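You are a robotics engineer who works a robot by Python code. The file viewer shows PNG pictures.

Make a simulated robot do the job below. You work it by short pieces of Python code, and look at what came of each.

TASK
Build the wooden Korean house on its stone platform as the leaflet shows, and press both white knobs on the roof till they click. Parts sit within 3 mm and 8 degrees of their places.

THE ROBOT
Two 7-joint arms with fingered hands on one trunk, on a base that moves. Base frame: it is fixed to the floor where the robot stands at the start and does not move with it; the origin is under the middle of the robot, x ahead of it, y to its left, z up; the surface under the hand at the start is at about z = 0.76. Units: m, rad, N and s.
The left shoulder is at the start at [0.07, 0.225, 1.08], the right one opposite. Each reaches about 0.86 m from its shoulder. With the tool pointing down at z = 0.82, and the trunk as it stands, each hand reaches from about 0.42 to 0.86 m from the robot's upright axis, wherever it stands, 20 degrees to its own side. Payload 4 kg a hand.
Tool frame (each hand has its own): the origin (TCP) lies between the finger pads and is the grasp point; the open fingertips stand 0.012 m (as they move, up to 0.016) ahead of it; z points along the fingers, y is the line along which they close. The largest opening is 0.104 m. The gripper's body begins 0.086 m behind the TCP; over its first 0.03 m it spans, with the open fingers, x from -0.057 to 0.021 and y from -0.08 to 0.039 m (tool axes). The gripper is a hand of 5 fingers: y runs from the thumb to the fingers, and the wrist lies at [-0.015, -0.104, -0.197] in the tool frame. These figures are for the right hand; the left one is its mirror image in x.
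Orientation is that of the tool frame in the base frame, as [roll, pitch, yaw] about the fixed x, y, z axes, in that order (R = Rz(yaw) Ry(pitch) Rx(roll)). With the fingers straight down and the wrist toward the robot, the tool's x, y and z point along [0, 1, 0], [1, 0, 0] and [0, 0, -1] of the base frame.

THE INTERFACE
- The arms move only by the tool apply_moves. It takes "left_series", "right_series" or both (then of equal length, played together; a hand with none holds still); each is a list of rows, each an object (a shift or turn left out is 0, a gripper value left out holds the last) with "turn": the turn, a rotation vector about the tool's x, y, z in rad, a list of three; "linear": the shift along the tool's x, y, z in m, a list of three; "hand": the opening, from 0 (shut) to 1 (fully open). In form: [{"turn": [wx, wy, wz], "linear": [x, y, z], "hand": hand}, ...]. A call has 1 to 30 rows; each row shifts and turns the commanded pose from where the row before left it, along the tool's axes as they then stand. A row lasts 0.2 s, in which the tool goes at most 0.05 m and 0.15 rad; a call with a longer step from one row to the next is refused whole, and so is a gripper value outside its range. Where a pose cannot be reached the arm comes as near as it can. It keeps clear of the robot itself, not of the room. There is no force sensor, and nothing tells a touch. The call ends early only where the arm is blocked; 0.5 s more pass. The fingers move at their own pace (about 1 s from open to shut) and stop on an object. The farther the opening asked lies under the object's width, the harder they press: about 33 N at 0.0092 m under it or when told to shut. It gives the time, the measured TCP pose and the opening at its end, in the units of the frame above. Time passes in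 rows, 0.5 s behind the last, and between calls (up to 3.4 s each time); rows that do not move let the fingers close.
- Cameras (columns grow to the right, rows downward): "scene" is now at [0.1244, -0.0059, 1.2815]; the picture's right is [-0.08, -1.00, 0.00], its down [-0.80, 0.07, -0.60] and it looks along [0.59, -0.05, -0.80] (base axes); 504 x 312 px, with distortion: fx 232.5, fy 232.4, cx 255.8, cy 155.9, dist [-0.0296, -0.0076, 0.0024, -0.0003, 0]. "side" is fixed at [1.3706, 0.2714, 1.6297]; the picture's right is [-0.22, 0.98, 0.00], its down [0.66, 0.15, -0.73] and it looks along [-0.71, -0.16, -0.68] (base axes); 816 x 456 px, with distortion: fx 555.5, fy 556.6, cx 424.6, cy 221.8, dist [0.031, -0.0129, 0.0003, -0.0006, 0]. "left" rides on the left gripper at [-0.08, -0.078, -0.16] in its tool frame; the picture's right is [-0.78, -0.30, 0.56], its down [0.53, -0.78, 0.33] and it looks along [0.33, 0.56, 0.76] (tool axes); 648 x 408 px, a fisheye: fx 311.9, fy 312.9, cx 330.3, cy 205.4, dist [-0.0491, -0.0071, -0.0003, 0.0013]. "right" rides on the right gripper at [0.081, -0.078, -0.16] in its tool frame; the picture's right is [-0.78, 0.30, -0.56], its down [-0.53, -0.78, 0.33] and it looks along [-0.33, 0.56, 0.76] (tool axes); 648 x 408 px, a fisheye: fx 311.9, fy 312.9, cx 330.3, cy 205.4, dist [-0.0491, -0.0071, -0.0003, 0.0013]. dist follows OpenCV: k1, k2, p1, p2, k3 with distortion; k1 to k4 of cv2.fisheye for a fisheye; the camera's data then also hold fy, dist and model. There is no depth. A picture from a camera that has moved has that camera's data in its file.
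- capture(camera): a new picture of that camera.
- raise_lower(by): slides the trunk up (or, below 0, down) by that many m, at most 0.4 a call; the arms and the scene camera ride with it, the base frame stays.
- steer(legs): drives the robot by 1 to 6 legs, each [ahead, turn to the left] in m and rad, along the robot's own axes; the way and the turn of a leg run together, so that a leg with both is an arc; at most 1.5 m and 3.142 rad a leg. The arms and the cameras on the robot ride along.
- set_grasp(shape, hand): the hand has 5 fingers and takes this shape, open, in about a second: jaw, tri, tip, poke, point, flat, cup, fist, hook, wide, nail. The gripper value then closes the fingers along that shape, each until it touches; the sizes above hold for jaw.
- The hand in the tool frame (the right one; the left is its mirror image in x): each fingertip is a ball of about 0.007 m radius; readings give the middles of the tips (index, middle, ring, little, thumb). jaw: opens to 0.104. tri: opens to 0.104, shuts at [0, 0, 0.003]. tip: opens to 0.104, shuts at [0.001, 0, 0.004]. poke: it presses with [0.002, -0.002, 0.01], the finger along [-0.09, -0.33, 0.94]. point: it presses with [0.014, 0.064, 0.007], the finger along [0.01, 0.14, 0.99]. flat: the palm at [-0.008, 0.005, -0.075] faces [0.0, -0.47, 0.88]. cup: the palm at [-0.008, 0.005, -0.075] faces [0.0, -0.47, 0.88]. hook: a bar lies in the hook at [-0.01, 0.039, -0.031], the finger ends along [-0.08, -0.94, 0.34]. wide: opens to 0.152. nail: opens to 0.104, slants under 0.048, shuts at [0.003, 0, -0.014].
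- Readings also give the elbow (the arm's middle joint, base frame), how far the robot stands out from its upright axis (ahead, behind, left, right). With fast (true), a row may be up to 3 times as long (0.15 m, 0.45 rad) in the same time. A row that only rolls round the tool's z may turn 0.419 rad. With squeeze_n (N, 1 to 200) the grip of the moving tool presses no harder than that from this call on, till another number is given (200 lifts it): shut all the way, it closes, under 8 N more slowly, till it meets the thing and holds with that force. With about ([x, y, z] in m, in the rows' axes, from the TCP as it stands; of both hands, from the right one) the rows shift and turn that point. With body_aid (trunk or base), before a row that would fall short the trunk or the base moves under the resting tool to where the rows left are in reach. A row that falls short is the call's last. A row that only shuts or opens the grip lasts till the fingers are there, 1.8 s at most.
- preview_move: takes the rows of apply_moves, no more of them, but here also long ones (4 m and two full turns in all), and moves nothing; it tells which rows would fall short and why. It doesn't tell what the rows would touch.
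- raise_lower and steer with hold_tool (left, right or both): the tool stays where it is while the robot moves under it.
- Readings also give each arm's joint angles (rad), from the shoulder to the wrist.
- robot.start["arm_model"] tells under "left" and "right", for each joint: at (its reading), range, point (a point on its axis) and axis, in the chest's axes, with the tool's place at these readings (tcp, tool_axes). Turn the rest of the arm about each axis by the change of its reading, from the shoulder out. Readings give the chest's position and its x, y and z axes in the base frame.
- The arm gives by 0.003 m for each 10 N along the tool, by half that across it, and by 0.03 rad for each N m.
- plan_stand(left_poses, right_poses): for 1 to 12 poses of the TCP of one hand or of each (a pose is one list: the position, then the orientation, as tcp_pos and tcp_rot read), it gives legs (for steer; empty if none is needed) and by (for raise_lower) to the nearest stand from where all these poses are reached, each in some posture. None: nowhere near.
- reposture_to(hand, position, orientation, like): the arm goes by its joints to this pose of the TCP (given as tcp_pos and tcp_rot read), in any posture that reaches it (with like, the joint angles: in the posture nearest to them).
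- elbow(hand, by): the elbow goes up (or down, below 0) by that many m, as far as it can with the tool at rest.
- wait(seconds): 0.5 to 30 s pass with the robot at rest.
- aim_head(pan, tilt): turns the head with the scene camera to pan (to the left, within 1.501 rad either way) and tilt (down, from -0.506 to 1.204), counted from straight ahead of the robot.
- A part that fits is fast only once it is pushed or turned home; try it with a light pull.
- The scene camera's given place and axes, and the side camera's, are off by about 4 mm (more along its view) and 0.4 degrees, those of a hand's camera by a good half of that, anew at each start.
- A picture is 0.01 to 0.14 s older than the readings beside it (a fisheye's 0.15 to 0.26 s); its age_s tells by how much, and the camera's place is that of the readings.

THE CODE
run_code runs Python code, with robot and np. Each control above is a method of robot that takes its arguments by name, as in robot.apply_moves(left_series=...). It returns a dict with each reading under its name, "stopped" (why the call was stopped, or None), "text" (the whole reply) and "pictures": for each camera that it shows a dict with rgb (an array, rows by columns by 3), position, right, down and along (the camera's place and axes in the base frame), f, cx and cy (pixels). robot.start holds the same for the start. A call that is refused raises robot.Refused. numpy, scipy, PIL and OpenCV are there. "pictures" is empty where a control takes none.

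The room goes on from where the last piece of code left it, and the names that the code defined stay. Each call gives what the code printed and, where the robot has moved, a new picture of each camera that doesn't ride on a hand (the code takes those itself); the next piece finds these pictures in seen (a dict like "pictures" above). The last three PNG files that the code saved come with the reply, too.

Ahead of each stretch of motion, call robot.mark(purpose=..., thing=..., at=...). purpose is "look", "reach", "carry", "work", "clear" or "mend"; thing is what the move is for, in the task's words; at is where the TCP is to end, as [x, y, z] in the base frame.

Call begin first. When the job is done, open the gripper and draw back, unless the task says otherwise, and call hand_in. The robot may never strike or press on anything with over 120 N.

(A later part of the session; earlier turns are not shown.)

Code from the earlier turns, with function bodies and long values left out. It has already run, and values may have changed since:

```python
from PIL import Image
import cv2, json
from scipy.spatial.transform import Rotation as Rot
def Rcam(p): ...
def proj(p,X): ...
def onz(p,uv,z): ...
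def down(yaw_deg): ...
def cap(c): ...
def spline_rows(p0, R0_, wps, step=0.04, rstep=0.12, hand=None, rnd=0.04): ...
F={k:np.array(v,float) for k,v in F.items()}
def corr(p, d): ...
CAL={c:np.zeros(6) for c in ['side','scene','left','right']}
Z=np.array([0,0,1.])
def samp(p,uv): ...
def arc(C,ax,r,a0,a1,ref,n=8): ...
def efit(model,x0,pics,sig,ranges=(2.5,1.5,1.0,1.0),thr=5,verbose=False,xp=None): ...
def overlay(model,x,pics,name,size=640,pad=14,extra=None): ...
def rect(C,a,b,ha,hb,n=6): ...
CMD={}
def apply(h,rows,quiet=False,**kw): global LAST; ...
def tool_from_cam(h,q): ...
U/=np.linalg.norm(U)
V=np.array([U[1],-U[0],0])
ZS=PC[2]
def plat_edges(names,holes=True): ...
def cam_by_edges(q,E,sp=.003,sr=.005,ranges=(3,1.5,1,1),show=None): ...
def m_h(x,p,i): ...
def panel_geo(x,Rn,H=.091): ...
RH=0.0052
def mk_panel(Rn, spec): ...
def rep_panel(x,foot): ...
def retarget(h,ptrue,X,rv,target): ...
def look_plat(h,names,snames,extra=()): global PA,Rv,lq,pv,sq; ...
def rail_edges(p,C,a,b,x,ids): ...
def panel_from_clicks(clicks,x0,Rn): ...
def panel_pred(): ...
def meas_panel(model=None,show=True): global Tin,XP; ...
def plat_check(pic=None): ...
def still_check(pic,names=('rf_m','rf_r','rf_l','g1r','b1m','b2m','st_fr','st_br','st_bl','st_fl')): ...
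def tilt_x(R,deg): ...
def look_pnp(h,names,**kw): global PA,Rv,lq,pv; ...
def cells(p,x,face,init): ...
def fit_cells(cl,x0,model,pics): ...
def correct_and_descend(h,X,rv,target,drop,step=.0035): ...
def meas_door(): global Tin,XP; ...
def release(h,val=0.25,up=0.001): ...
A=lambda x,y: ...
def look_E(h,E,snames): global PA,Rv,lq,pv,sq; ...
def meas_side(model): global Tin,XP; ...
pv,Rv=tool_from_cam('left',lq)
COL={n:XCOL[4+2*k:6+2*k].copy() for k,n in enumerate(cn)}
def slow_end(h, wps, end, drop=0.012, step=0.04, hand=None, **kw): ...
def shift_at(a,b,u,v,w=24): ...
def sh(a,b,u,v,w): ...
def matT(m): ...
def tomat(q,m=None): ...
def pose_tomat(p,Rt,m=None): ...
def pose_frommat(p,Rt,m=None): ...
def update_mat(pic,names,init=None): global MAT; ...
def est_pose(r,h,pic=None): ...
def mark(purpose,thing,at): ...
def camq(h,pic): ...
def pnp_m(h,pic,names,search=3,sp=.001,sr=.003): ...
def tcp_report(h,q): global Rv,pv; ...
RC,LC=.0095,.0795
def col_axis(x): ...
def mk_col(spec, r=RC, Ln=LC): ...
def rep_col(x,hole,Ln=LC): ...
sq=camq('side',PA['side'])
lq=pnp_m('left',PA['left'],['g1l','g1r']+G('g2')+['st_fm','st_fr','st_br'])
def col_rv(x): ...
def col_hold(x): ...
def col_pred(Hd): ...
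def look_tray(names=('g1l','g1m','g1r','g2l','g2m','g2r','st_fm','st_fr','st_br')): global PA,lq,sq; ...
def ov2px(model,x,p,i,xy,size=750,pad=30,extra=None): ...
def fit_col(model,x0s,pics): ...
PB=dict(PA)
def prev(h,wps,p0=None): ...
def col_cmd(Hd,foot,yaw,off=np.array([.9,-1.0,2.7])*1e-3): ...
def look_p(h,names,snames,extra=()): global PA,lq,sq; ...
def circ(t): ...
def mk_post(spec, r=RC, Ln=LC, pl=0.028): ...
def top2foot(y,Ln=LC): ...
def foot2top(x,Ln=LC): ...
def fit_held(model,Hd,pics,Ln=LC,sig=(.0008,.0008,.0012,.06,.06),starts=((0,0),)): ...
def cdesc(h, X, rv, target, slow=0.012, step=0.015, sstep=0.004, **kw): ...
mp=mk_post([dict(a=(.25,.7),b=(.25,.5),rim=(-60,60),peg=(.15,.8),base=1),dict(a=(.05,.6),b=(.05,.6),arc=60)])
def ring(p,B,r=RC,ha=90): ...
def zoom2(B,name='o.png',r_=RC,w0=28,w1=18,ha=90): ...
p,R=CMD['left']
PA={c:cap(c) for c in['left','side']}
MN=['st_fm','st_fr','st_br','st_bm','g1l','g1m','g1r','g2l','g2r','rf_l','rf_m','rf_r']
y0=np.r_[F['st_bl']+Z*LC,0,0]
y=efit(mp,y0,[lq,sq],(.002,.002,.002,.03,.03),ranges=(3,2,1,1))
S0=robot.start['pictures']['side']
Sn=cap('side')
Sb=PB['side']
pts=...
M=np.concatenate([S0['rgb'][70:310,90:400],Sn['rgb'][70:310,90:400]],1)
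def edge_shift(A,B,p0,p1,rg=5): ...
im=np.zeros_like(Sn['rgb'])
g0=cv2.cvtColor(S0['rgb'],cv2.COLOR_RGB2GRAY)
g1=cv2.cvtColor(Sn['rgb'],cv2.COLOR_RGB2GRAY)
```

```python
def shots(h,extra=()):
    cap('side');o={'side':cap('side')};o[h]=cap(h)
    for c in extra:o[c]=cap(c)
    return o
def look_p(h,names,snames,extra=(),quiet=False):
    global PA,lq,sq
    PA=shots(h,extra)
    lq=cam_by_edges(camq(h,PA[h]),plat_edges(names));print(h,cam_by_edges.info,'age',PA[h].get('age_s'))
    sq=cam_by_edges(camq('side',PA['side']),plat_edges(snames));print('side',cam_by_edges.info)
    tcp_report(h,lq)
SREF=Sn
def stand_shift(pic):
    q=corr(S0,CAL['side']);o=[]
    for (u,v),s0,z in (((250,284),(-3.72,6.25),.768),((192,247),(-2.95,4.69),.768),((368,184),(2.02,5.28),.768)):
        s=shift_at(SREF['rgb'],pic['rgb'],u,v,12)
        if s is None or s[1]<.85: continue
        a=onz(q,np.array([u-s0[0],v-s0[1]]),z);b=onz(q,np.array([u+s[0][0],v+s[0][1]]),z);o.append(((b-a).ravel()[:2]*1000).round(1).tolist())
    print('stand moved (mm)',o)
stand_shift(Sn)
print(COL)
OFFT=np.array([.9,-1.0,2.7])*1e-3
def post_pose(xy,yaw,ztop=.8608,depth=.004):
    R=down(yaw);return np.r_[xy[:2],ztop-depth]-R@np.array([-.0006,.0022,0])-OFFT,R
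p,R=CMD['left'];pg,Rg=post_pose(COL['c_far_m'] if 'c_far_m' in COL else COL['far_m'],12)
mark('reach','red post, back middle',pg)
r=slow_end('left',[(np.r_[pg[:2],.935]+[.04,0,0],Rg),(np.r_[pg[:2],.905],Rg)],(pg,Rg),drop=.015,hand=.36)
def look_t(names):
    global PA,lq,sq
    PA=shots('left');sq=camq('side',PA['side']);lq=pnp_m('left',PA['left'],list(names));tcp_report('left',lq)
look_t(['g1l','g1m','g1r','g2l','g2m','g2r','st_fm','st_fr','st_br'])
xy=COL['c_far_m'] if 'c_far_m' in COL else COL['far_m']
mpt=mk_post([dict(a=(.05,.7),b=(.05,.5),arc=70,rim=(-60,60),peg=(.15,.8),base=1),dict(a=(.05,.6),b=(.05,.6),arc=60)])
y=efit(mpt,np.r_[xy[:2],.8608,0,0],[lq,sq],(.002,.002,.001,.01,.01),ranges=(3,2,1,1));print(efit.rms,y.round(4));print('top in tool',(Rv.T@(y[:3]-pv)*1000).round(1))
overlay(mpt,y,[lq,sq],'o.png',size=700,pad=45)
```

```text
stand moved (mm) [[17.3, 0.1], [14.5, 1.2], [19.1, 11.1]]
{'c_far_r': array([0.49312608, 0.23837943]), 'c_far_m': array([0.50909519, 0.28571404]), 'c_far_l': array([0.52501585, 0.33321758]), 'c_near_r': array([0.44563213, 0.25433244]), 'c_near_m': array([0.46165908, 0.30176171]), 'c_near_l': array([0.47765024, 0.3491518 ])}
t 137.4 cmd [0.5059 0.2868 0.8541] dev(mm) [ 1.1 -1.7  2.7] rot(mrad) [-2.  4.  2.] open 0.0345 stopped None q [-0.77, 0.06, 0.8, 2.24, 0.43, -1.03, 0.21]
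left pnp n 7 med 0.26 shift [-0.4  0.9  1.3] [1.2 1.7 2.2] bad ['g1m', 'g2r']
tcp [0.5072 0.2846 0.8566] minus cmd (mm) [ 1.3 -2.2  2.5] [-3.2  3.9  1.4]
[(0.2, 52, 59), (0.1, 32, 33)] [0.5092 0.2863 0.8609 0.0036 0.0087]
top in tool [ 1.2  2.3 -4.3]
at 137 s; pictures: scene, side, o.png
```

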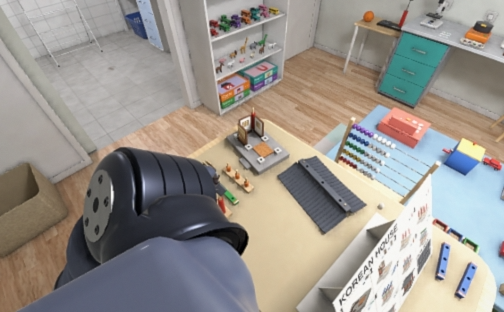

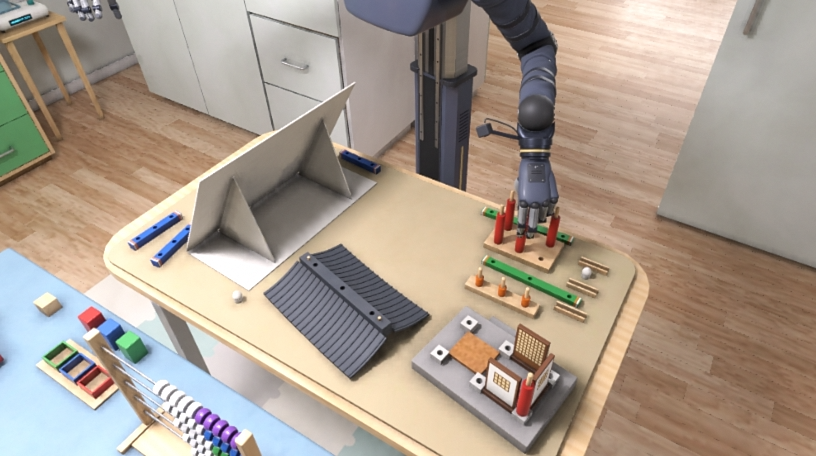

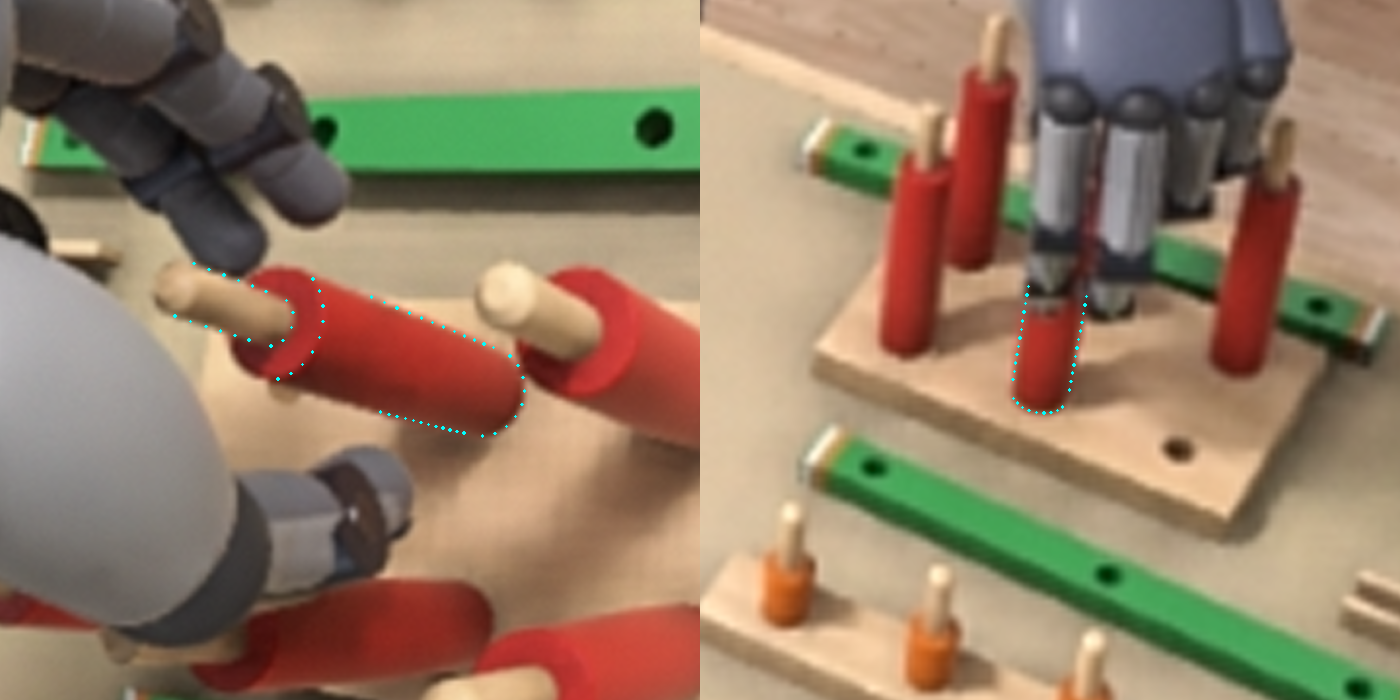

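```python
def close_on(h,d,n=12):
    r=apply(h,[{'linear':[float(v) for v in d],'hand':.24},{'hand':0.}],squeeze_n=n);print('  tips',r[h+'_fingertips'],circ(r[h+'_fingertips']));return r
r=close_on('left',[.0015,0,0])
c,rad=circ(r['left_fingertips']);assert .013<rad<.017
a0=np.array([0,-.025,-1.]);a0/=np.linalg.norm(a0);a0=np.array([0,.025,-1.])/np.hypot(1,.025)
Hd=(np.array([-.0006,.0026,-.0043])-a0*LC,a0)
p,R=CMD['left']
pe,Re=col_cmd(Hd,F['st_bm']+Z*.028-U*.002,-30)
mark('carry','red post, back middle',col_cmd(Hd,F['st_bm'],-30)[0])
r=slow_end('left',[(p+Z*.022,R),(p+np.array([.05,-.01,.08]),R),(pe-U*.025-V*.06+Z*.03,Re),(pe-U*.006+Z*.025,Re)],(pe,Re),drop=.012)
look_p('left',['st_br','st_fr','st_fm'],['st_br','st_fr','st_fm'])
y=fit_held(mpt,Hd,[lq,sq],starts=((0,0),(.03,0),(-.03,0)));x=top2foot(y);rep_col(x,F['st_bm'])
y1=fit_held(mpt,col_hold(x),[lq]);rep_col(top2foot(y1),F['st_bm'])
overlay(mpt,y,[lq,sq],'o.png',size=700,pad=30,extra=np.r_[arc(F['st_bm'],Z,RH,0,330,U,12)[:,:3],rect(F['st_bm'],U,V,.012,.012,4)[:,:3]])
stand_shift(PA['side'])
```

```text
t 138.9 cmd [0.5056 0.2883 0.8541] dev(mm) [ 1.  -1.9  2.9] rot(mrad) [-2.  3.  3.] open 0.0079 stopped None q [-0.77, 0.07, 0.8, 2.24, 0.44, -1.03, 0.21]
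  tips [[-0.0105, 0.0109, 0.0045], [0.0079, 0.012, 0.0048], [0.0254, -0.0078, -0.0561], [0.0366, -0.0078, -0.0625], [0.0, -0.014, 0.0032]] (array([-0.00063907,  0.00039437]), np.float64(0.014408549216548746))
t 142.6 cmd [0.8522 0.2493 0.9074] dev(mm) [ 3.  -0.7  2.2] rot(mrad) [-5. -0. -1.] open 0.0068 stopped None q [0.26, 0.92, 0.16, 1.06, 1.15, -1.03, -0.58]
left cam shift [-0.5 -0.6  1.6] turn [ 0.4  0.6 -0.4] [(0.1, 84, 84)] age 0.216
side cam shift [ 0.7 -0.1 -0.2] turn [-2.1  0.5 -2.4] [(0.18, 66, 84)]
tcp [0.854  0.2484 0.911 ] minus cmd (mm) [ 1.7 -0.9  3.7] [-3.6  4.8  0.1]
[(0.31, 57, 59), (0.31, 30, 33)] sd [0.2 0.1 0.3 2.8 1.5]
foot [0.8554 0.2475 0.8337] peg tip off U,V (mm) -1.03 0.03 tip above hole 16.8 tilt U,V deg [ 0.4  -0.47] top in tool [ 0.5  1.1 -2.2]
[(0.21, 55, 59)] sd [0.5 0.1 0.7 3.1 1.3]
foot [0.8536 0.2481 0.8358] peg tip off U,V (mm) -1.29 -2.0 tip above hole 18.9 tilt U,V deg [0.04 0.09] top in tool [-0.4  0.1 -4.3]
stand moved (mm) [[17.8, 0.1], [14.6, 1.4], [19.4, 11.3]]
at 143 s; pictures: scene, side, o.png
```

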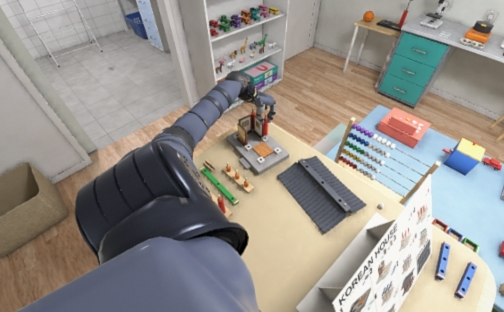

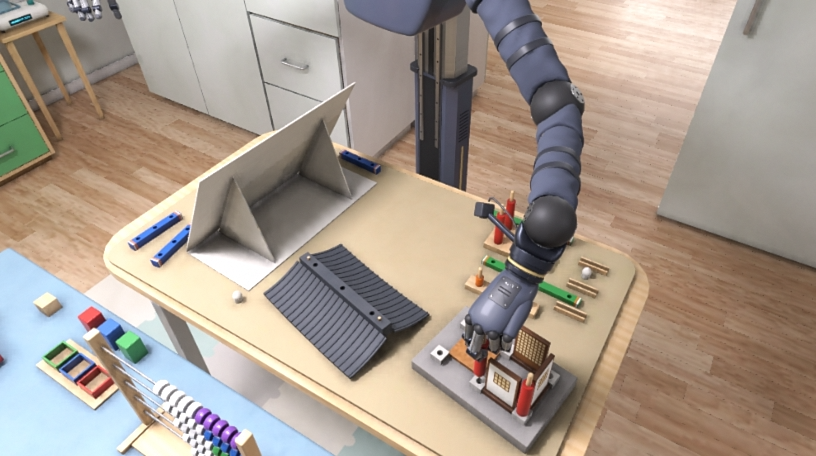

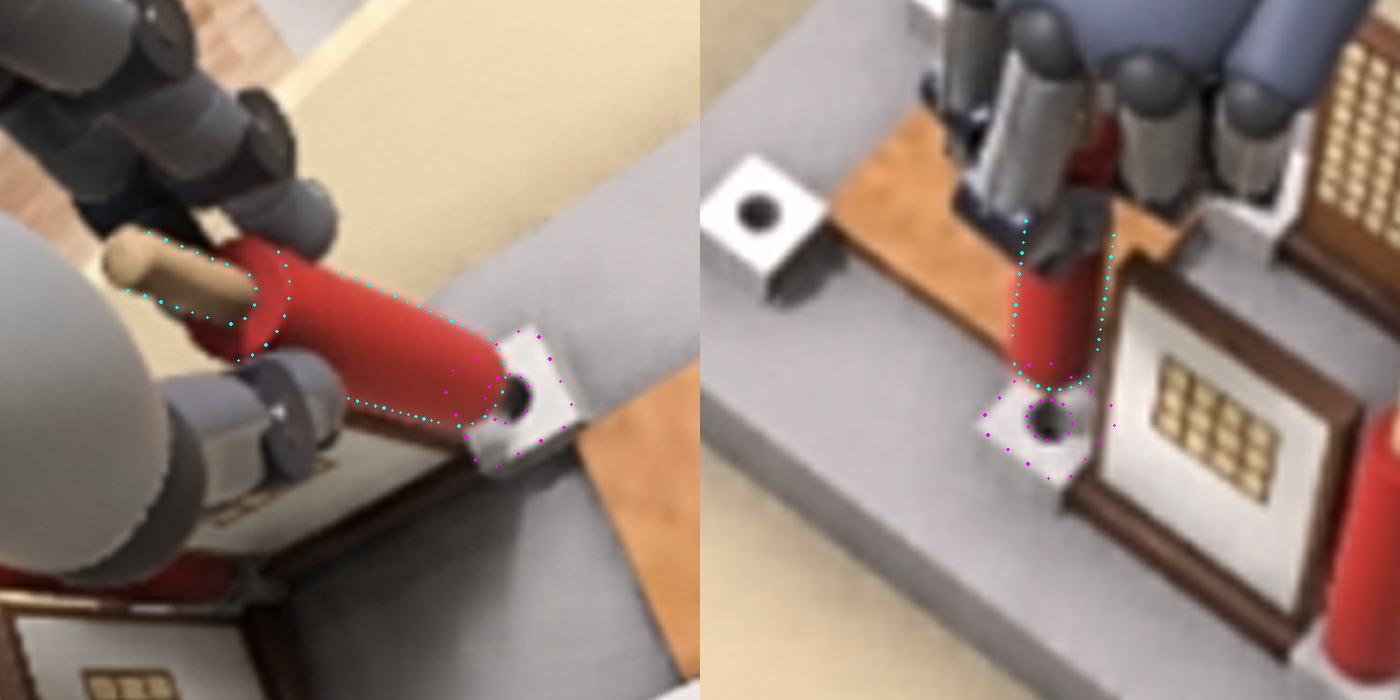

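```python
sq=cam_by_edges(camq('side',PA['side']),plat_edges(['st_br','st_bm']),sp=.001,sr=.0005);print(cam_by_edges.info)
lq=cam_by_edges(camq('left',PA['left']),plat_edges(['st_br','st_fr','st_fm','st_bm']));print(cam_by_edges.info);tcp_report('left',lq)
def mkHd(top,ax): ax=np.array(ax,float);ax/=np.linalg.norm(ax);return (np.array(top)-ax*LC,ax)
Hd=mkHd([-.0006,.0004,-.0043],col_hold(top2foot(y1))[1])
for pics in ([lq],[lq,sq]):
    y=fit_held(mpt,Hd,pics,sig=(.0005,.0005,.0005,.03,.03));x=top2foot(y);rep_col(x,F['st_bm'])
zoom2(x[:3])
```

```text
cam shift [-0.2 -0.4 -0.1] turn [-0.   0.   0.1] [(0.09, 53, 56)]
cam shift [-1.  -0.6  1.6] turn [ 0.7 -1.3 -0.5] [(0.1, 105, 112)]
tcp [0.8537 0.2484 0.9112] minus cmd (mm) [ 1.5 -0.9  3.9] [-3.3  2.9  0. ]
[(0.22, 55, 59)] sd [0.3 0.1 0.4 2.5 1.3]
foot [0.8533 0.2481 0.8365] peg tip off U,V (mm) -1.45 -2.17 tip above hole 19.5 tilt U,V deg [-0.06 -0.06] top in tool [-0.6 -0.2 -4.7]
[(0.29, 52, 59), (0.39, 24, 33)] sd [0.2 0.1 0.4 2.6 1.4]
foot [0.854  0.2476 0.8362] peg tip off U,V (mm) -1.56 -1.33 tip above hole 19.3 tilt U,V deg [ 0.03 -0.48] top in tool [-0.6  0.  -4.5]
at 143 s; pictures: o.png
```

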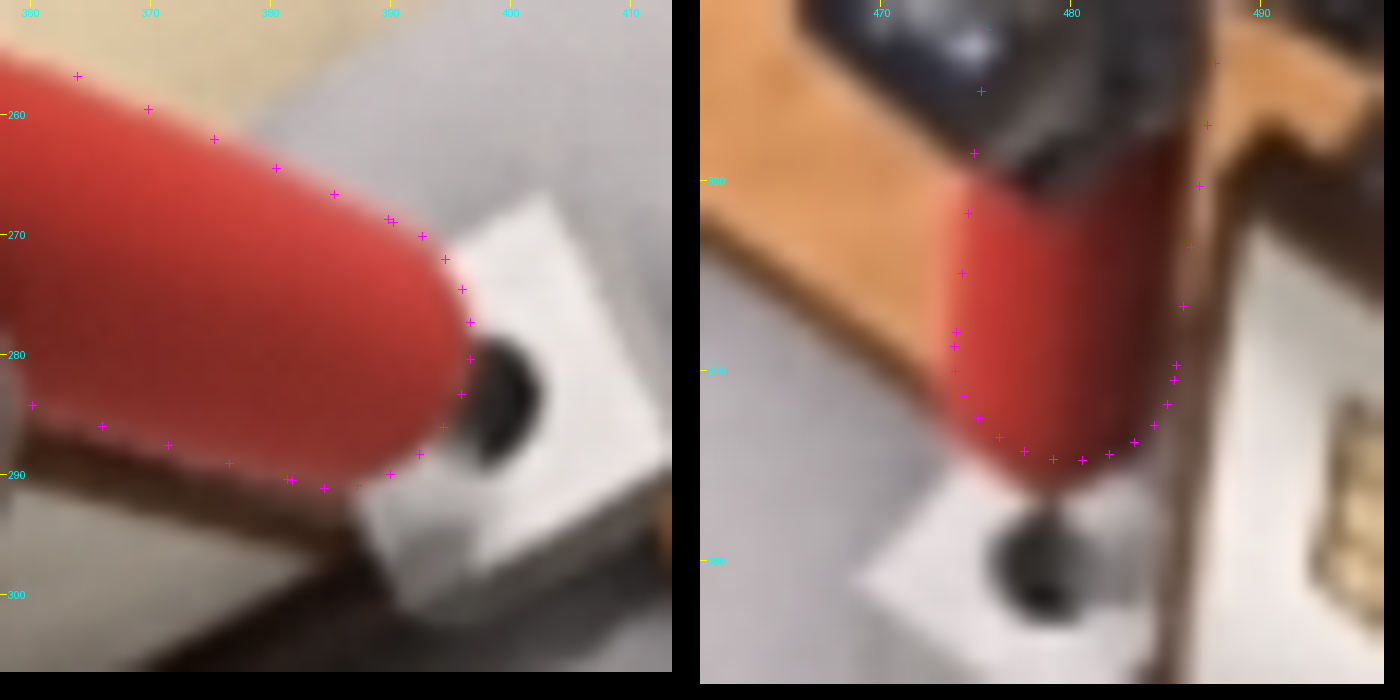

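```python
def look_q(h,names,snames):
    global PA,lq,sq
    PA=shots(h)
    lq=cam_by_edges(camq(h,PA[h]),plat_edges(names));print(h,cam_by_edges.info)
    sq=cam_by_edges(camq('side',PA['side']),plat_edges(snames),sp=.001,sr=.0005);print('side',cam_by_edges.info)
    tcp_report(h,lq)
Pold=PA
look_q('left',['st_br','st_fr','st_fm','st_bm'],['st_br','st_bm'])
print(shift_at(Pold['left']['rgb'],PA['left']['rgb'],420,290,25),shift_at(Pold['side']['rgb'],PA['side']['rgb'],480,350,15))
for pics in ([lq],[lq,sq]):
    y=fit_held(mpt,Hd,pics,sig=(.0005,.0005,.0005,.03,.03));x=top2foot(y);rep_col(x,F['st_bm'])
zoom2(x[:3])
```

```text
left cam shift [-1.  -0.8  1.5] turn [ 1.5 -1.4 -0.5] [(0.1, 105, 112)]
side cam shift [-0.2 -0.4 -0.1] turn [-0.   0.   0.1] [(0.1, 52, 56)]
tcp [0.8537 0.2483 0.9111] minus cmd (mm) [ 1.5 -1.   3.8] [-2.5  2.8  0. ]
([0.009999999776482582, -0.009999999776482582], 1.0) ([-0.0, 0.0], 1.0)
[(0.23, 55, 59)] sd [0.3 0.1 0.4 2.5 1.3]
foot [0.8533 0.2481 0.8364] peg tip off U,V (mm) -1.45 -2.24 tip above hole 19.5 tilt U,V deg [-0.09  0.01] top in tool [-0.6 -0.2 -4.8]
[(0.29, 49, 59), (0.38, 25, 33)] sd [0.2 0.1 0.4 2.7 1.4]
foot [0.854  0.2476 0.8361] peg tip off U,V (mm) -1.59 -1.26 tip above hole 19.2 tilt U,V deg [ 0.03 -0.48] top in tool [-0.5  0.1 -4.5]
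at 143 s; pictures: o.png
```

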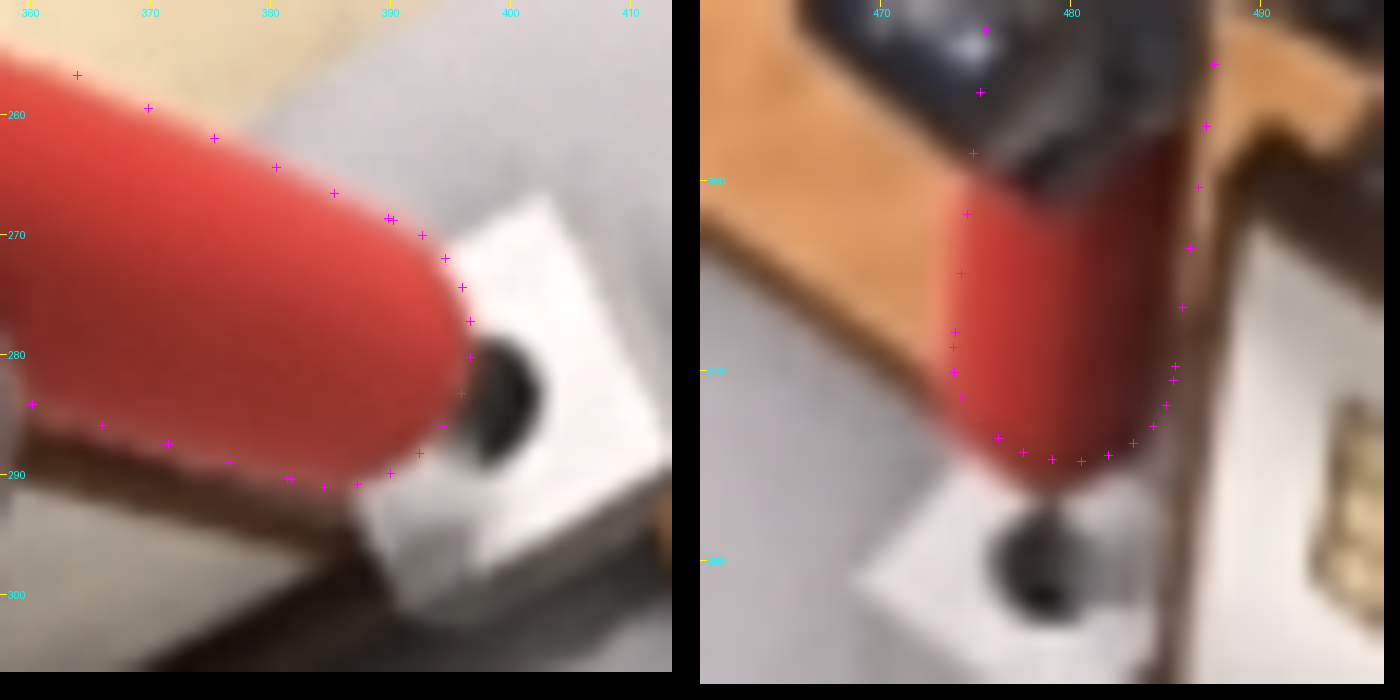

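```python
def cam_z(h,pic,E,r,zb=-.0003,sp=(.002,.002,.0004),sr=.004):
    q=camq(h,pic);pt,_=tool_from_cam(h,q);q=dict(q);q['position']=q['position']+Z*(est_pose(r,h)[0][2]+zb-pt[2])
    c=q['position']
    def m(x,p,i):
        R=Rot.from_rotvec(x[3:]).as_matrix();return np.c_[(E[:,:3]-c)@R.T+c+x[:3],E[:,3:]@R.T]
    def m2(x,p,i): # turn about the TCP
        R=Rot.from_rotvec(x[3:]).as_matrix();return np.c_[(E[:,:3]-pt)@R.T+pt+x[:3],E[:,3:]@R.T]
    pt,_=tool_from_cam(h,q)
    x=efit(m2,np.zeros(6),[q],list(sp)+[sr]*3,ranges=(3,1.5,1,1),thr=10)
    R=Rot.from_rotvec(x[3:]).as_matrix();q2=dict(q);q2['position']=R.T@(c-pt-x[:3])+pt;q2['right'],q2['down'],q2['along']=Rcam(q)@R
    print(h,'tcp shift',(-x[:3]*1000).round(1),'turn',(-x[3:]*1000).round(1),efit.rms);return q2
def look_z(h,names,snames,E=None,spz=.0002):
    global PA,lq,sq
    PA=shots(h)
    lq=cam_z(h,PA[h],plat_edges(names) if E is None else E,LAST,sp=(.002,.002,spz))
    sq=cam_by_edges(camq('side',PA['side']),plat_edges(snames),sp=.001,sr=.0005);print('side',cam_by_edges.info)
    tcp_report(h,lq)
look_z('left',['st_br','st_fr','st_fm','st_bm'],['st_br','st_bm'])
for pics in ([lq],[lq,sq]):
    y=fit_held(mpt,Hd,pics,sig=(.0005,.0005,.0003,.03,.03));x=top2foot(y);rep_col(x,F['st_bm'])
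Hd=col_hold(x)
r=cdesc('left',x[:3],col_rv(x),F['st_bm']+Z*.015,sstep=.004)
look_z('left',['st_br','st_fr','st_fm'],['st_br'])
for pics in ([lq],[lq,sq]):
    y=fit_held(mpt,Hd,pics,sig=(.0005,.0005,.0003,.02,.02));x=top2foot(y);rep_col(x,F['st_bm'])
zoom2(np.r_[F['st_bm'][:2],x[2]])
```

```text
left tcp shift [ 0.3 -0.2  0.8] turn [-3.   8.2 -0.6] [(0.11, 104, 112)]
side cam shift [-0.2 -0.4 -0. ] turn [-0.   0.   0.1] [(0.1, 53, 56)]
tcp [0.8549 0.2488 0.91  ] minus cmd (mm) [ 2.6 -0.5  2.6] [-7.  12.4 -0.1]
[(0.3, 56, 59)] sd [0.2 0.1 0.3 2.4 1.3]
foot [0.8539 0.2482 0.835 ] peg tip off U,V (mm) -1.16 -1.81 tip above hole 18.1 tilt U,V deg [0.43 0.34] top in tool [-0.5 -0.  -4.5]
[(0.31, 53, 59), (0.54, 29, 33)] sd [0.2 0.1 0.2 2.5 1.4]
foot [0.8547 0.2478 0.8346] peg tip off U,V (mm) -1.16 -0.82 tip above hole 17.7 tilt U,V deg [ 0.48 -0.15] top in tool [-0.4  0.2 -4.1]
t 143.9 cmd [0.8534 0.2492 0.8947] dev(mm) [ 1.4 -0.8  2.6] rot(mrad) [ 0. -1.  0.] open 0.0068 stopped None q [0.26, 0.9, 0.15, 1.04, 1.14, -1.01, -0.6]
left tcp shift [ 1.7 -0.4  0.5] turn [-2.3 11.1 -0.9] [(0.11, 84, 84)]
side cam shift [-0.1 -0.4  0. ] turn [-0.1  0.   0. ] [(0.1, 28, 28)]
tcp [0.8561 0.2474 0.8974] minus cmd (mm) [ 2.7 -1.8  2.8] [-3.   9.5 -0.2]
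[(0.3, 57, 59)] sd [0.2 0.1 0.3 2.3 1.3]
foot [0.8555 0.2477 0.8223] peg tip off U,V (mm) -0.74 -0.17 tip above hole 5.3 tilt U,V deg [-0.29  0.39] top in tool [-0.4 -0.  -4.3]
[(0.3, 57, 59), (0.19, 31, 33)] sd [0.2 0.1 0.2 2.3 1.3]
foot [0.8553 0.2475 0.8225] peg tip off U,V (mm) -0.98 -0.2 tip above hole 5.6 tilt U,V deg [-0.22  0.34] top in tool [-0.6 -0.1 -4.6]
at 144 s; pictures: scene, side, o.png
```

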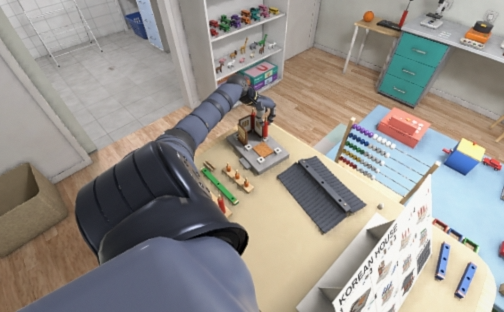

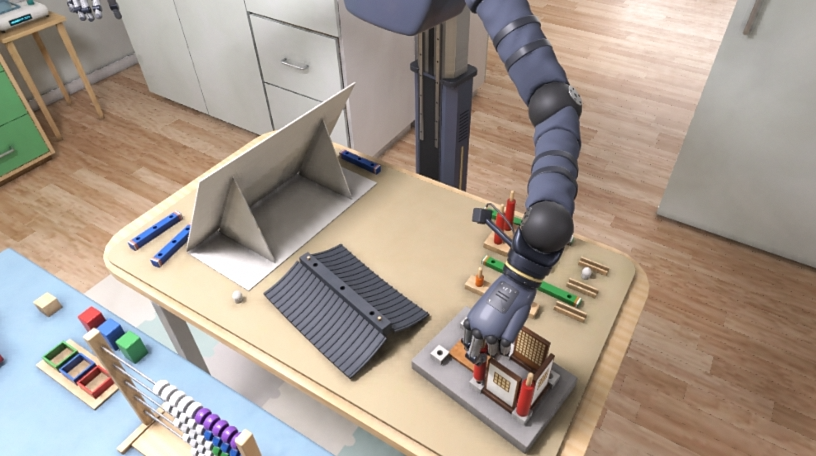

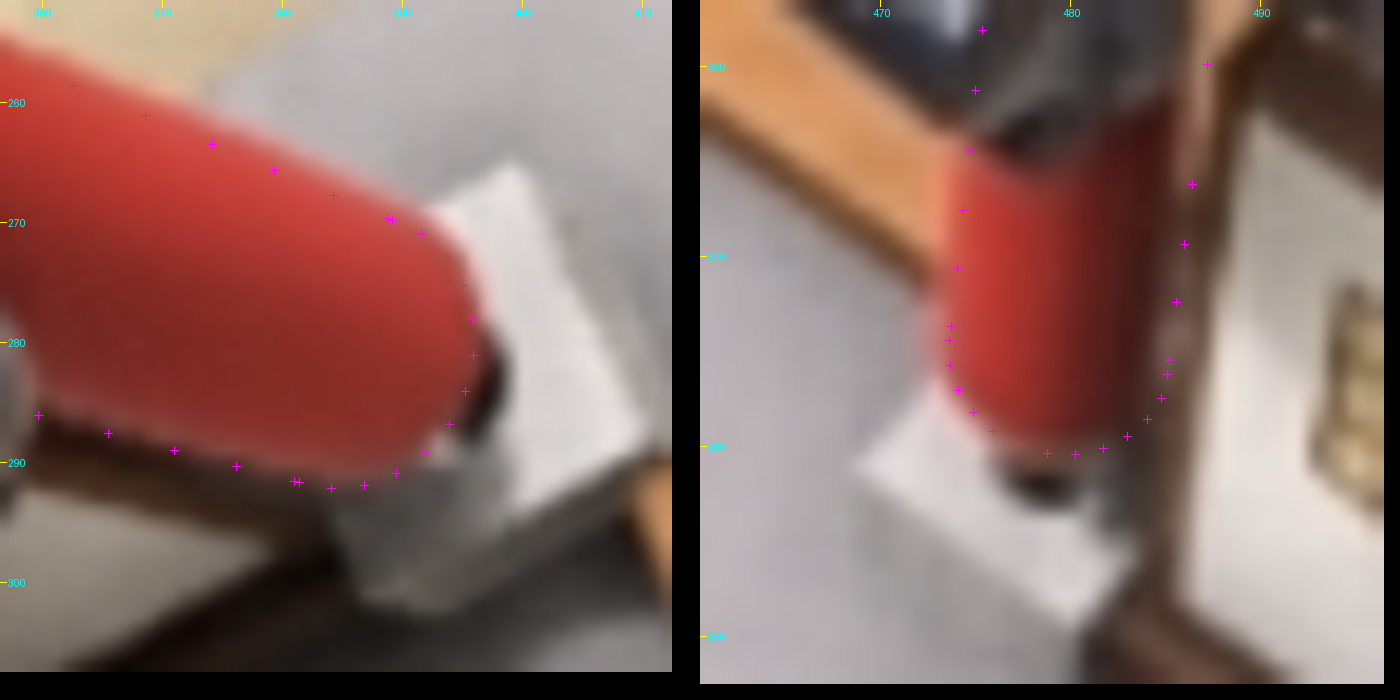

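```python
def insert(h,x,hole,first=.0075,rest=-.0003,open_=.26,rise=.055,name='',uvchk=None,tol=2.2):
    p,R=CMD[h];ax=col_axis(x);d=hole-(x[:3]-ax*.010);d[2]=0;height=x[2]-hole[2]
    dz0=(est_pose(LAST,h)[0]-p)[2];ref=PA[h]
    p1=p+d-Z*.001;p2=p+d-Z*(height-first)
    r=apply(h,spline_rows(p,R,[(p1,R)],step=.003,rnd=0)+spline_rows(p1,R,[(p2,R)],step=.0035,rnd=0))
    dz=(est_pose(r,h)[0]-p2)[2]-dz0;pic=cap(h)
    if uvchk is None: uvchk=proj(lq,(x[:3]+ax*(LC+.008))[None])[0]
    s=shift_at(ref['rgb'],pic['rgb'],int(uvchk[0]),int(uvchk[1]),12);print('extra dz',round(dz*1000,1),'part shift px',s)
    if dz>.0016 or s is None or np.hypot(*s[0])>tol: print('NOT IN');return False
    p3=p+d-Z*(height-rest)
    r=apply(h,spline_rows(p2,R,[(p3,R)],step=.004,rnd=0))
    mark('clear',name,p3+Z*rise)
    apply(h,[{'hand':open_}]+spline_rows(p3,R,[(p3+Z*.008,R)],step=.008,rnd=0)+spline_rows(p3+Z*.008,R,[(p3+Z*rise,R)],step=.025,rnd=0))
    return True
ok=insert('left',x,F['st_bm'],name='red post, back middle')
if ok:
    PA=shots('left');update_mat(PA['side'],['st_fm','st_fr','st_br','g1l','g1m','g1r','g2l','g2r','rf_l','rf_m','rf_r']);stand_shift(PA['side'])
    look_z('left',['st_br','st_fr','st_fm'],['st_br'])
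    y=efit(mpt,np.r_[F['st_bm']+Z*LC,0,0],[lq,sq],(.002,.002,.002,.03,.03),ranges=(3,2,1,1));print(efit.rms);rep_col(top2foot(y),F['st_bm'])
    overlay(mpt,y,[lq,sq],'o.png',size=700,pad=40)
```

```text
t 145.0 cmd [0.854  0.25   0.8866] dev(mm) [ 1.7 -0.6  1.3] rot(mrad) [-1. -2.  0.] open 0.0068 stopped None q [0.28, 0.89, 0.14, 1.01, 1.14, -0.99, -0.62]
extra dz -1.3 part shift px ([-0.07999999821186066, 0.15000000596046448], 0.986)
t 146.7 cmd [0.854  0.25   0.8788] dev(mm) [ 3.1 -0.7  3.9] rot(mrad) [-1. -2.  0.] open 0.0068 stopped None q [0.28, 0.88, 0.14, 0.99, 1.14, -0.98, -0.64]
t 149.2 cmd [0.854  0.25   0.9338] dev(mm) [2.3 0.1 3. ] rot(mrad) [ 1. -3.  0.] open 0.0268 stopped None q [0.26, 0.96, 0.17, 1.12, 1.14, -1.08, -0.53]
mat [5.  0.6 3.6] n 8 off {}
stand moved (mm) [[15.3, 1.5], [20.1, 12.1]]
left tcp shift [ 0.4 -0.1 -0.1] turn [ 1.2 -4.9 -2.2] [(0.32, 51, 84)]
side cam shift [ 0.  -0.3 -0. ] turn [-0.1 -0.   0. ] [(0.1, 28, 28)]
tcp [0.8553 0.2497 0.9364] minus cmd (mm) [ 1.6 -0.2  2.6] [ 1.4 -8.   1.2]
[(0.28, 49, 59), (0.32, 31, 33)]
foot [0.8573 0.2494 0.8099] peg tip off U,V (mm) 1.98 1.17 tip above hole -7.0 tilt U,V deg [-2.34 -2.39] top in tool [-3.2 -2.6 47.1]
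at 149 s; pictures: scene, side, o.png
```

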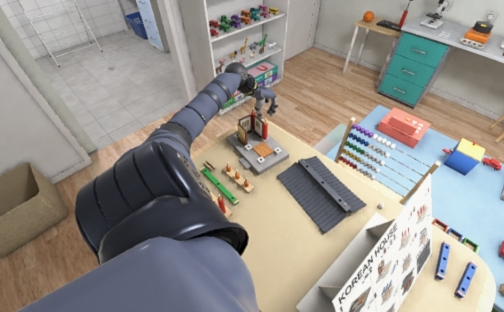

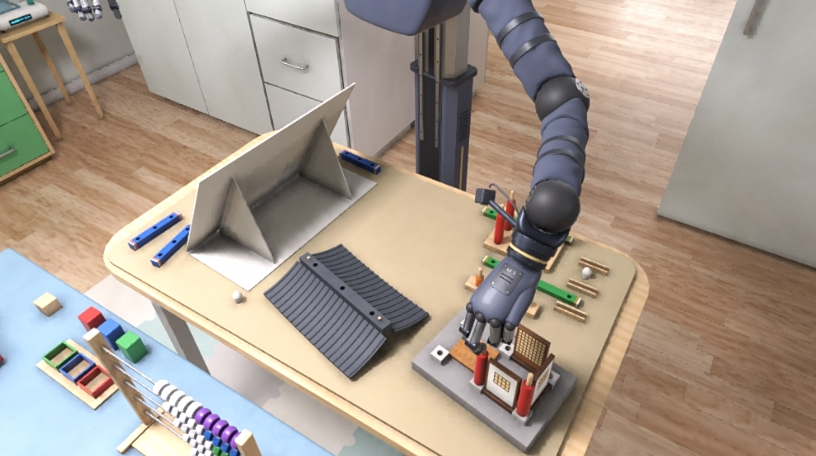

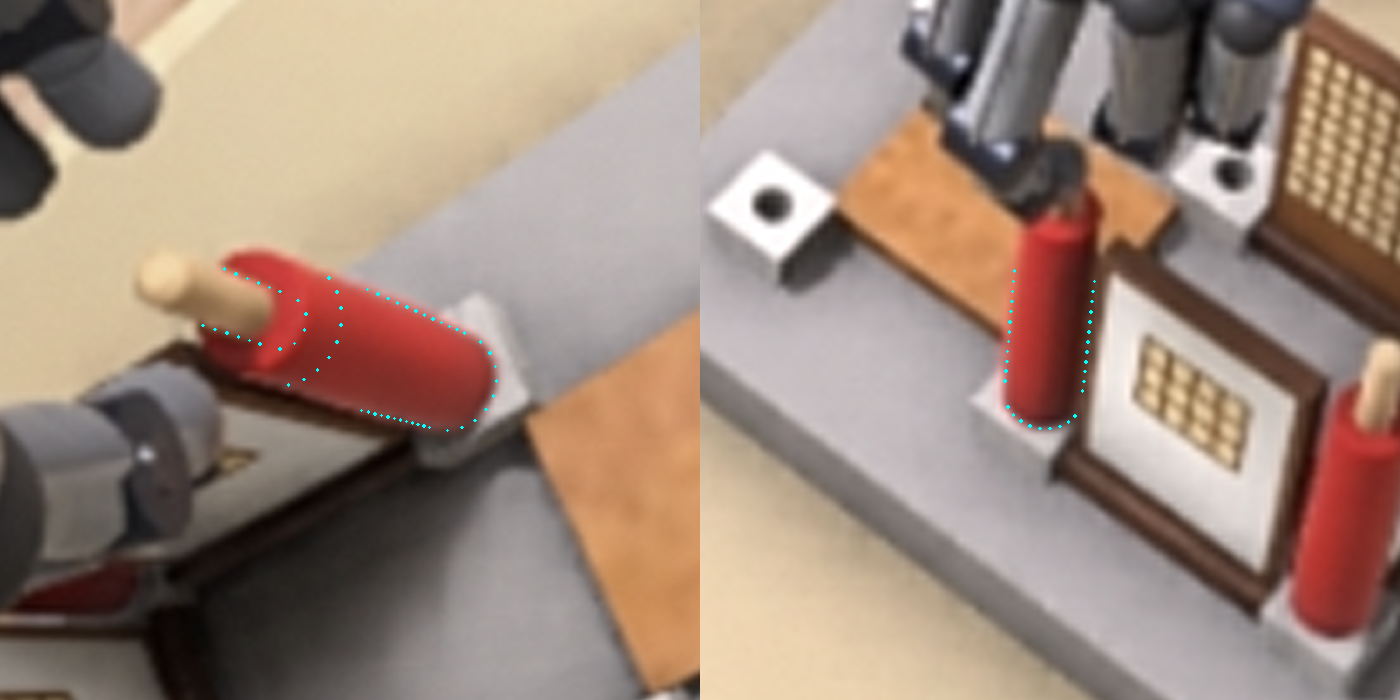

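```python
look_z('left',['st_br','st_fr','st_fm'],['st_br'])
y=efit(mpt,np.r_[F['st_bm']+Z*LC,0,0],[lq,sq],(.002,.002,.002,.03,.03),ranges=(3,2,1,1));print(efit.rms);rep_col(top2foot(y),F['st_bm'])
overlay(mpt,y,[lq,sq],'o0.png',size=600,pad=40)
assert abs(top2foot(y)[2]-ZS)<.002 and np.abs(y[3:]).max()<.03
OFFT=np.array([1.1,-1.7,2.7])*1e-3
def post_pose(xy,yaw,ztop=.8608,depth=.004):
    R=down(yaw);return np.r_[xy[:2],ztop-depth]-R@np.array([-.0006,.0012,0])-OFFT,R
def reach_post(key,yaw,name,via=None,depth=.004):
    global y,topT
    xy=COL[key];pg,Rg=post_pose(xy,yaw,depth=depth);mark('reach',name,pg)
    slow_end('left',(via or [])+[(np.r_[pg[:2],.935]+[.04,0,0],Rg),(np.r_[pg[:2],.905],Rg)],(pg,Rg),drop=.015,hand=.36)
    look_t(['g1l','g1m','g1r','g2l','g2m','g2r','st_fm','st_fr','st_br'])
    y=efit(mpt,np.r_[xy[:2],.8608,0,0],[lq,sq],(.002,.002,.001,.01,.01),ranges=(3,2,1,1));print(efit.rms,y.round(4));topT=Rv.T@(y[:3]-pv);print('top in tool',(topT*1000).round(1))
    overlay(mpt,y,[lq,sq],'o.png',size=600,pad=45)
reach_post('c_far_r',10,'red post, back right')
```

```text
left tcp shift [ 0.4 -0.1 -0.1] turn [ 1.2 -4.8 -2.4] [(0.3, 51, 84)]
side cam shift [ 0.  -0.3 -0. ] turn [-0.1 -0.   0. ] [(0.1, 28, 28)]
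tcp [0.8552 0.2497 0.9364] minus cmd (mm) [ 1.6 -0.2  2.6] [ 1.3 -7.9  1. ]
[(0.26, 49, 59), (0.31, 30, 33)]
foot [0.8573 0.2494 0.8098] peg tip off U,V (mm) 1.99 1.17 tip above hole -7.1 tilt U,V deg [-2.34 -2.35] top in tool [-3.2 -2.5 47.1]
Traceback (most recent call last):
  File "code99", line 4, in <module>
    assert abs(top2foot(y)[2]-ZS)<.002 and np.abs(y[3:]).max()<.03
           ^^^^^^^^^^^^^^^^^^^^^^^^^^^^^^^^^^^^^^^^^^^^^^^^^^^^^^^
AssertionError
at 149 s; pictures: o0.png
```

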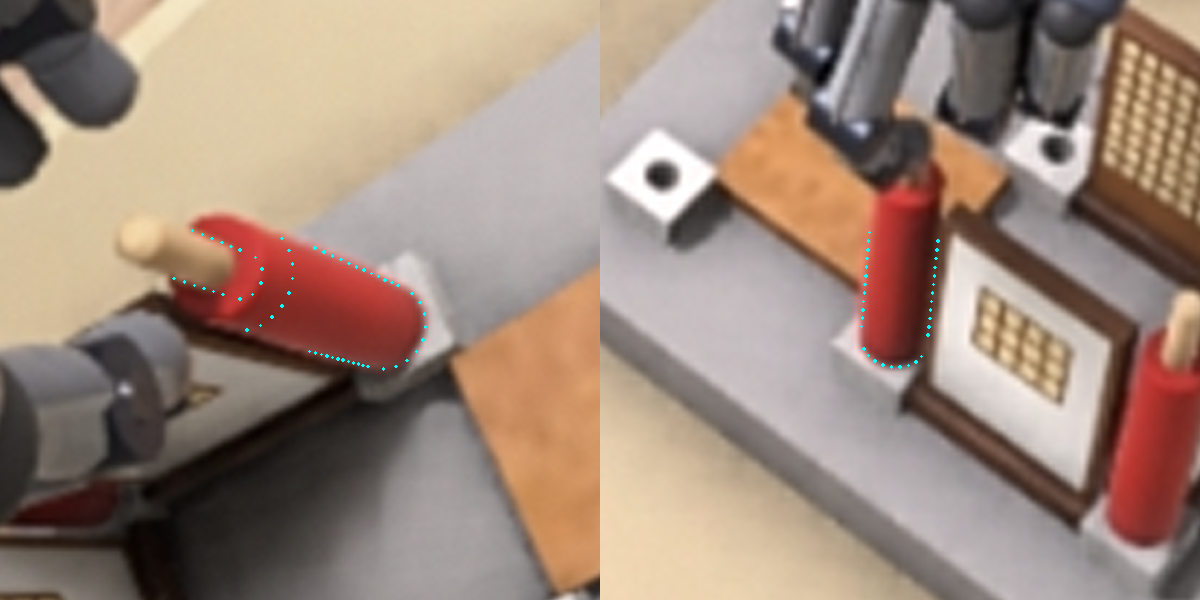

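```python
rr=robot.capture(camera='left');print({k:v for k,v in rr.items() if k in('time','left_tcp_pos')},rr['text'][:400]);pic=rr['pictures']['left'];print({k:v for k,v in pic.items() if k!='rgb'})
print(shift_at(PA['left']['rgb'],pic['rgb'],440,300,25))
for dz in(0,-.005,-.01):
    q=camq('left',pic);q=dict(q);q['position']=q['position']+Z*dz
    lq=cam_by_edges(q,plat_edges(['st_br','st_fr','st_fm']),sp=.005,show='o.png');print(cam_by_edges.info);tcp_report('left',lq)
y=efit(mpt,np.r_[F['st_bm']+Z*LC,0,0],[lq,sq],(.002,.002,.002,.03,.03),ranges=(3,2,1,1));print(efit.rms);rep_col(top2foot(y),F['st_bm'])
overlay(mpt,y,[lq,sq],'o0.png',size=600,pad=40)
```

```text
{} taken
{'position': array([0.7473, 0.2203, 1.0934]), 'right': array([-0.6259, -0.5299, -0.5722]), 'down': array([-0.4013,  0.8479, -0.3463]), 'along': array([ 0.6688,  0.0129, -0.7434]), 'f': 311.9, 'cx': 330.3, 'cy': 205.4, 'fy': 312.9, 'dist': array([-0.0491, -0.0071, -0.0003,  0.0013]), 'model': 'fisheye', 'age_s': 0.219}
([-0.009999999776482582, 0.019999999552965164], 0.999)
cam shift [ 1.  -0.  -6.8] turn [ 0.7  0.2 -3. ] [(0.1, 84, 84)]
tcp [0.8559 0.2496 0.9294] minus cmd (mm) [ 2.2 -0.4 -4.4] [ 0.9 -2.9  0.4]
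cam shift [ 0.9  0.  -1.8] turn [ 0.5  0.  -3. ] [(0.1, 84, 84)]
tcp [0.8559 0.2496 0.9294] minus cmd (mm) [ 2.2 -0.3 -4.4] [ 0.6 -3.1  0.4]
cam shift [ 0.9 -0.1  3.2] turn [ 0.8 -0.2 -2.9] [(0.09, 84, 84)]
tcp [0.8558 0.2495 0.9294] minus cmd (mm) [ 2.1 -0.4 -4.4] [ 1.  -3.3  0.4]
[(0.27, 56, 59), (0.29, 30, 33)]
foot [0.8556 0.2488 0.8076] peg tip off U,V (mm) 0.21 -0.57 tip above hole -9.3 tilt U,V deg [0.16 0.48] top in tool [-1.  -0.2 42.3]
at 149 s; pictures: o.png, o0.png
```

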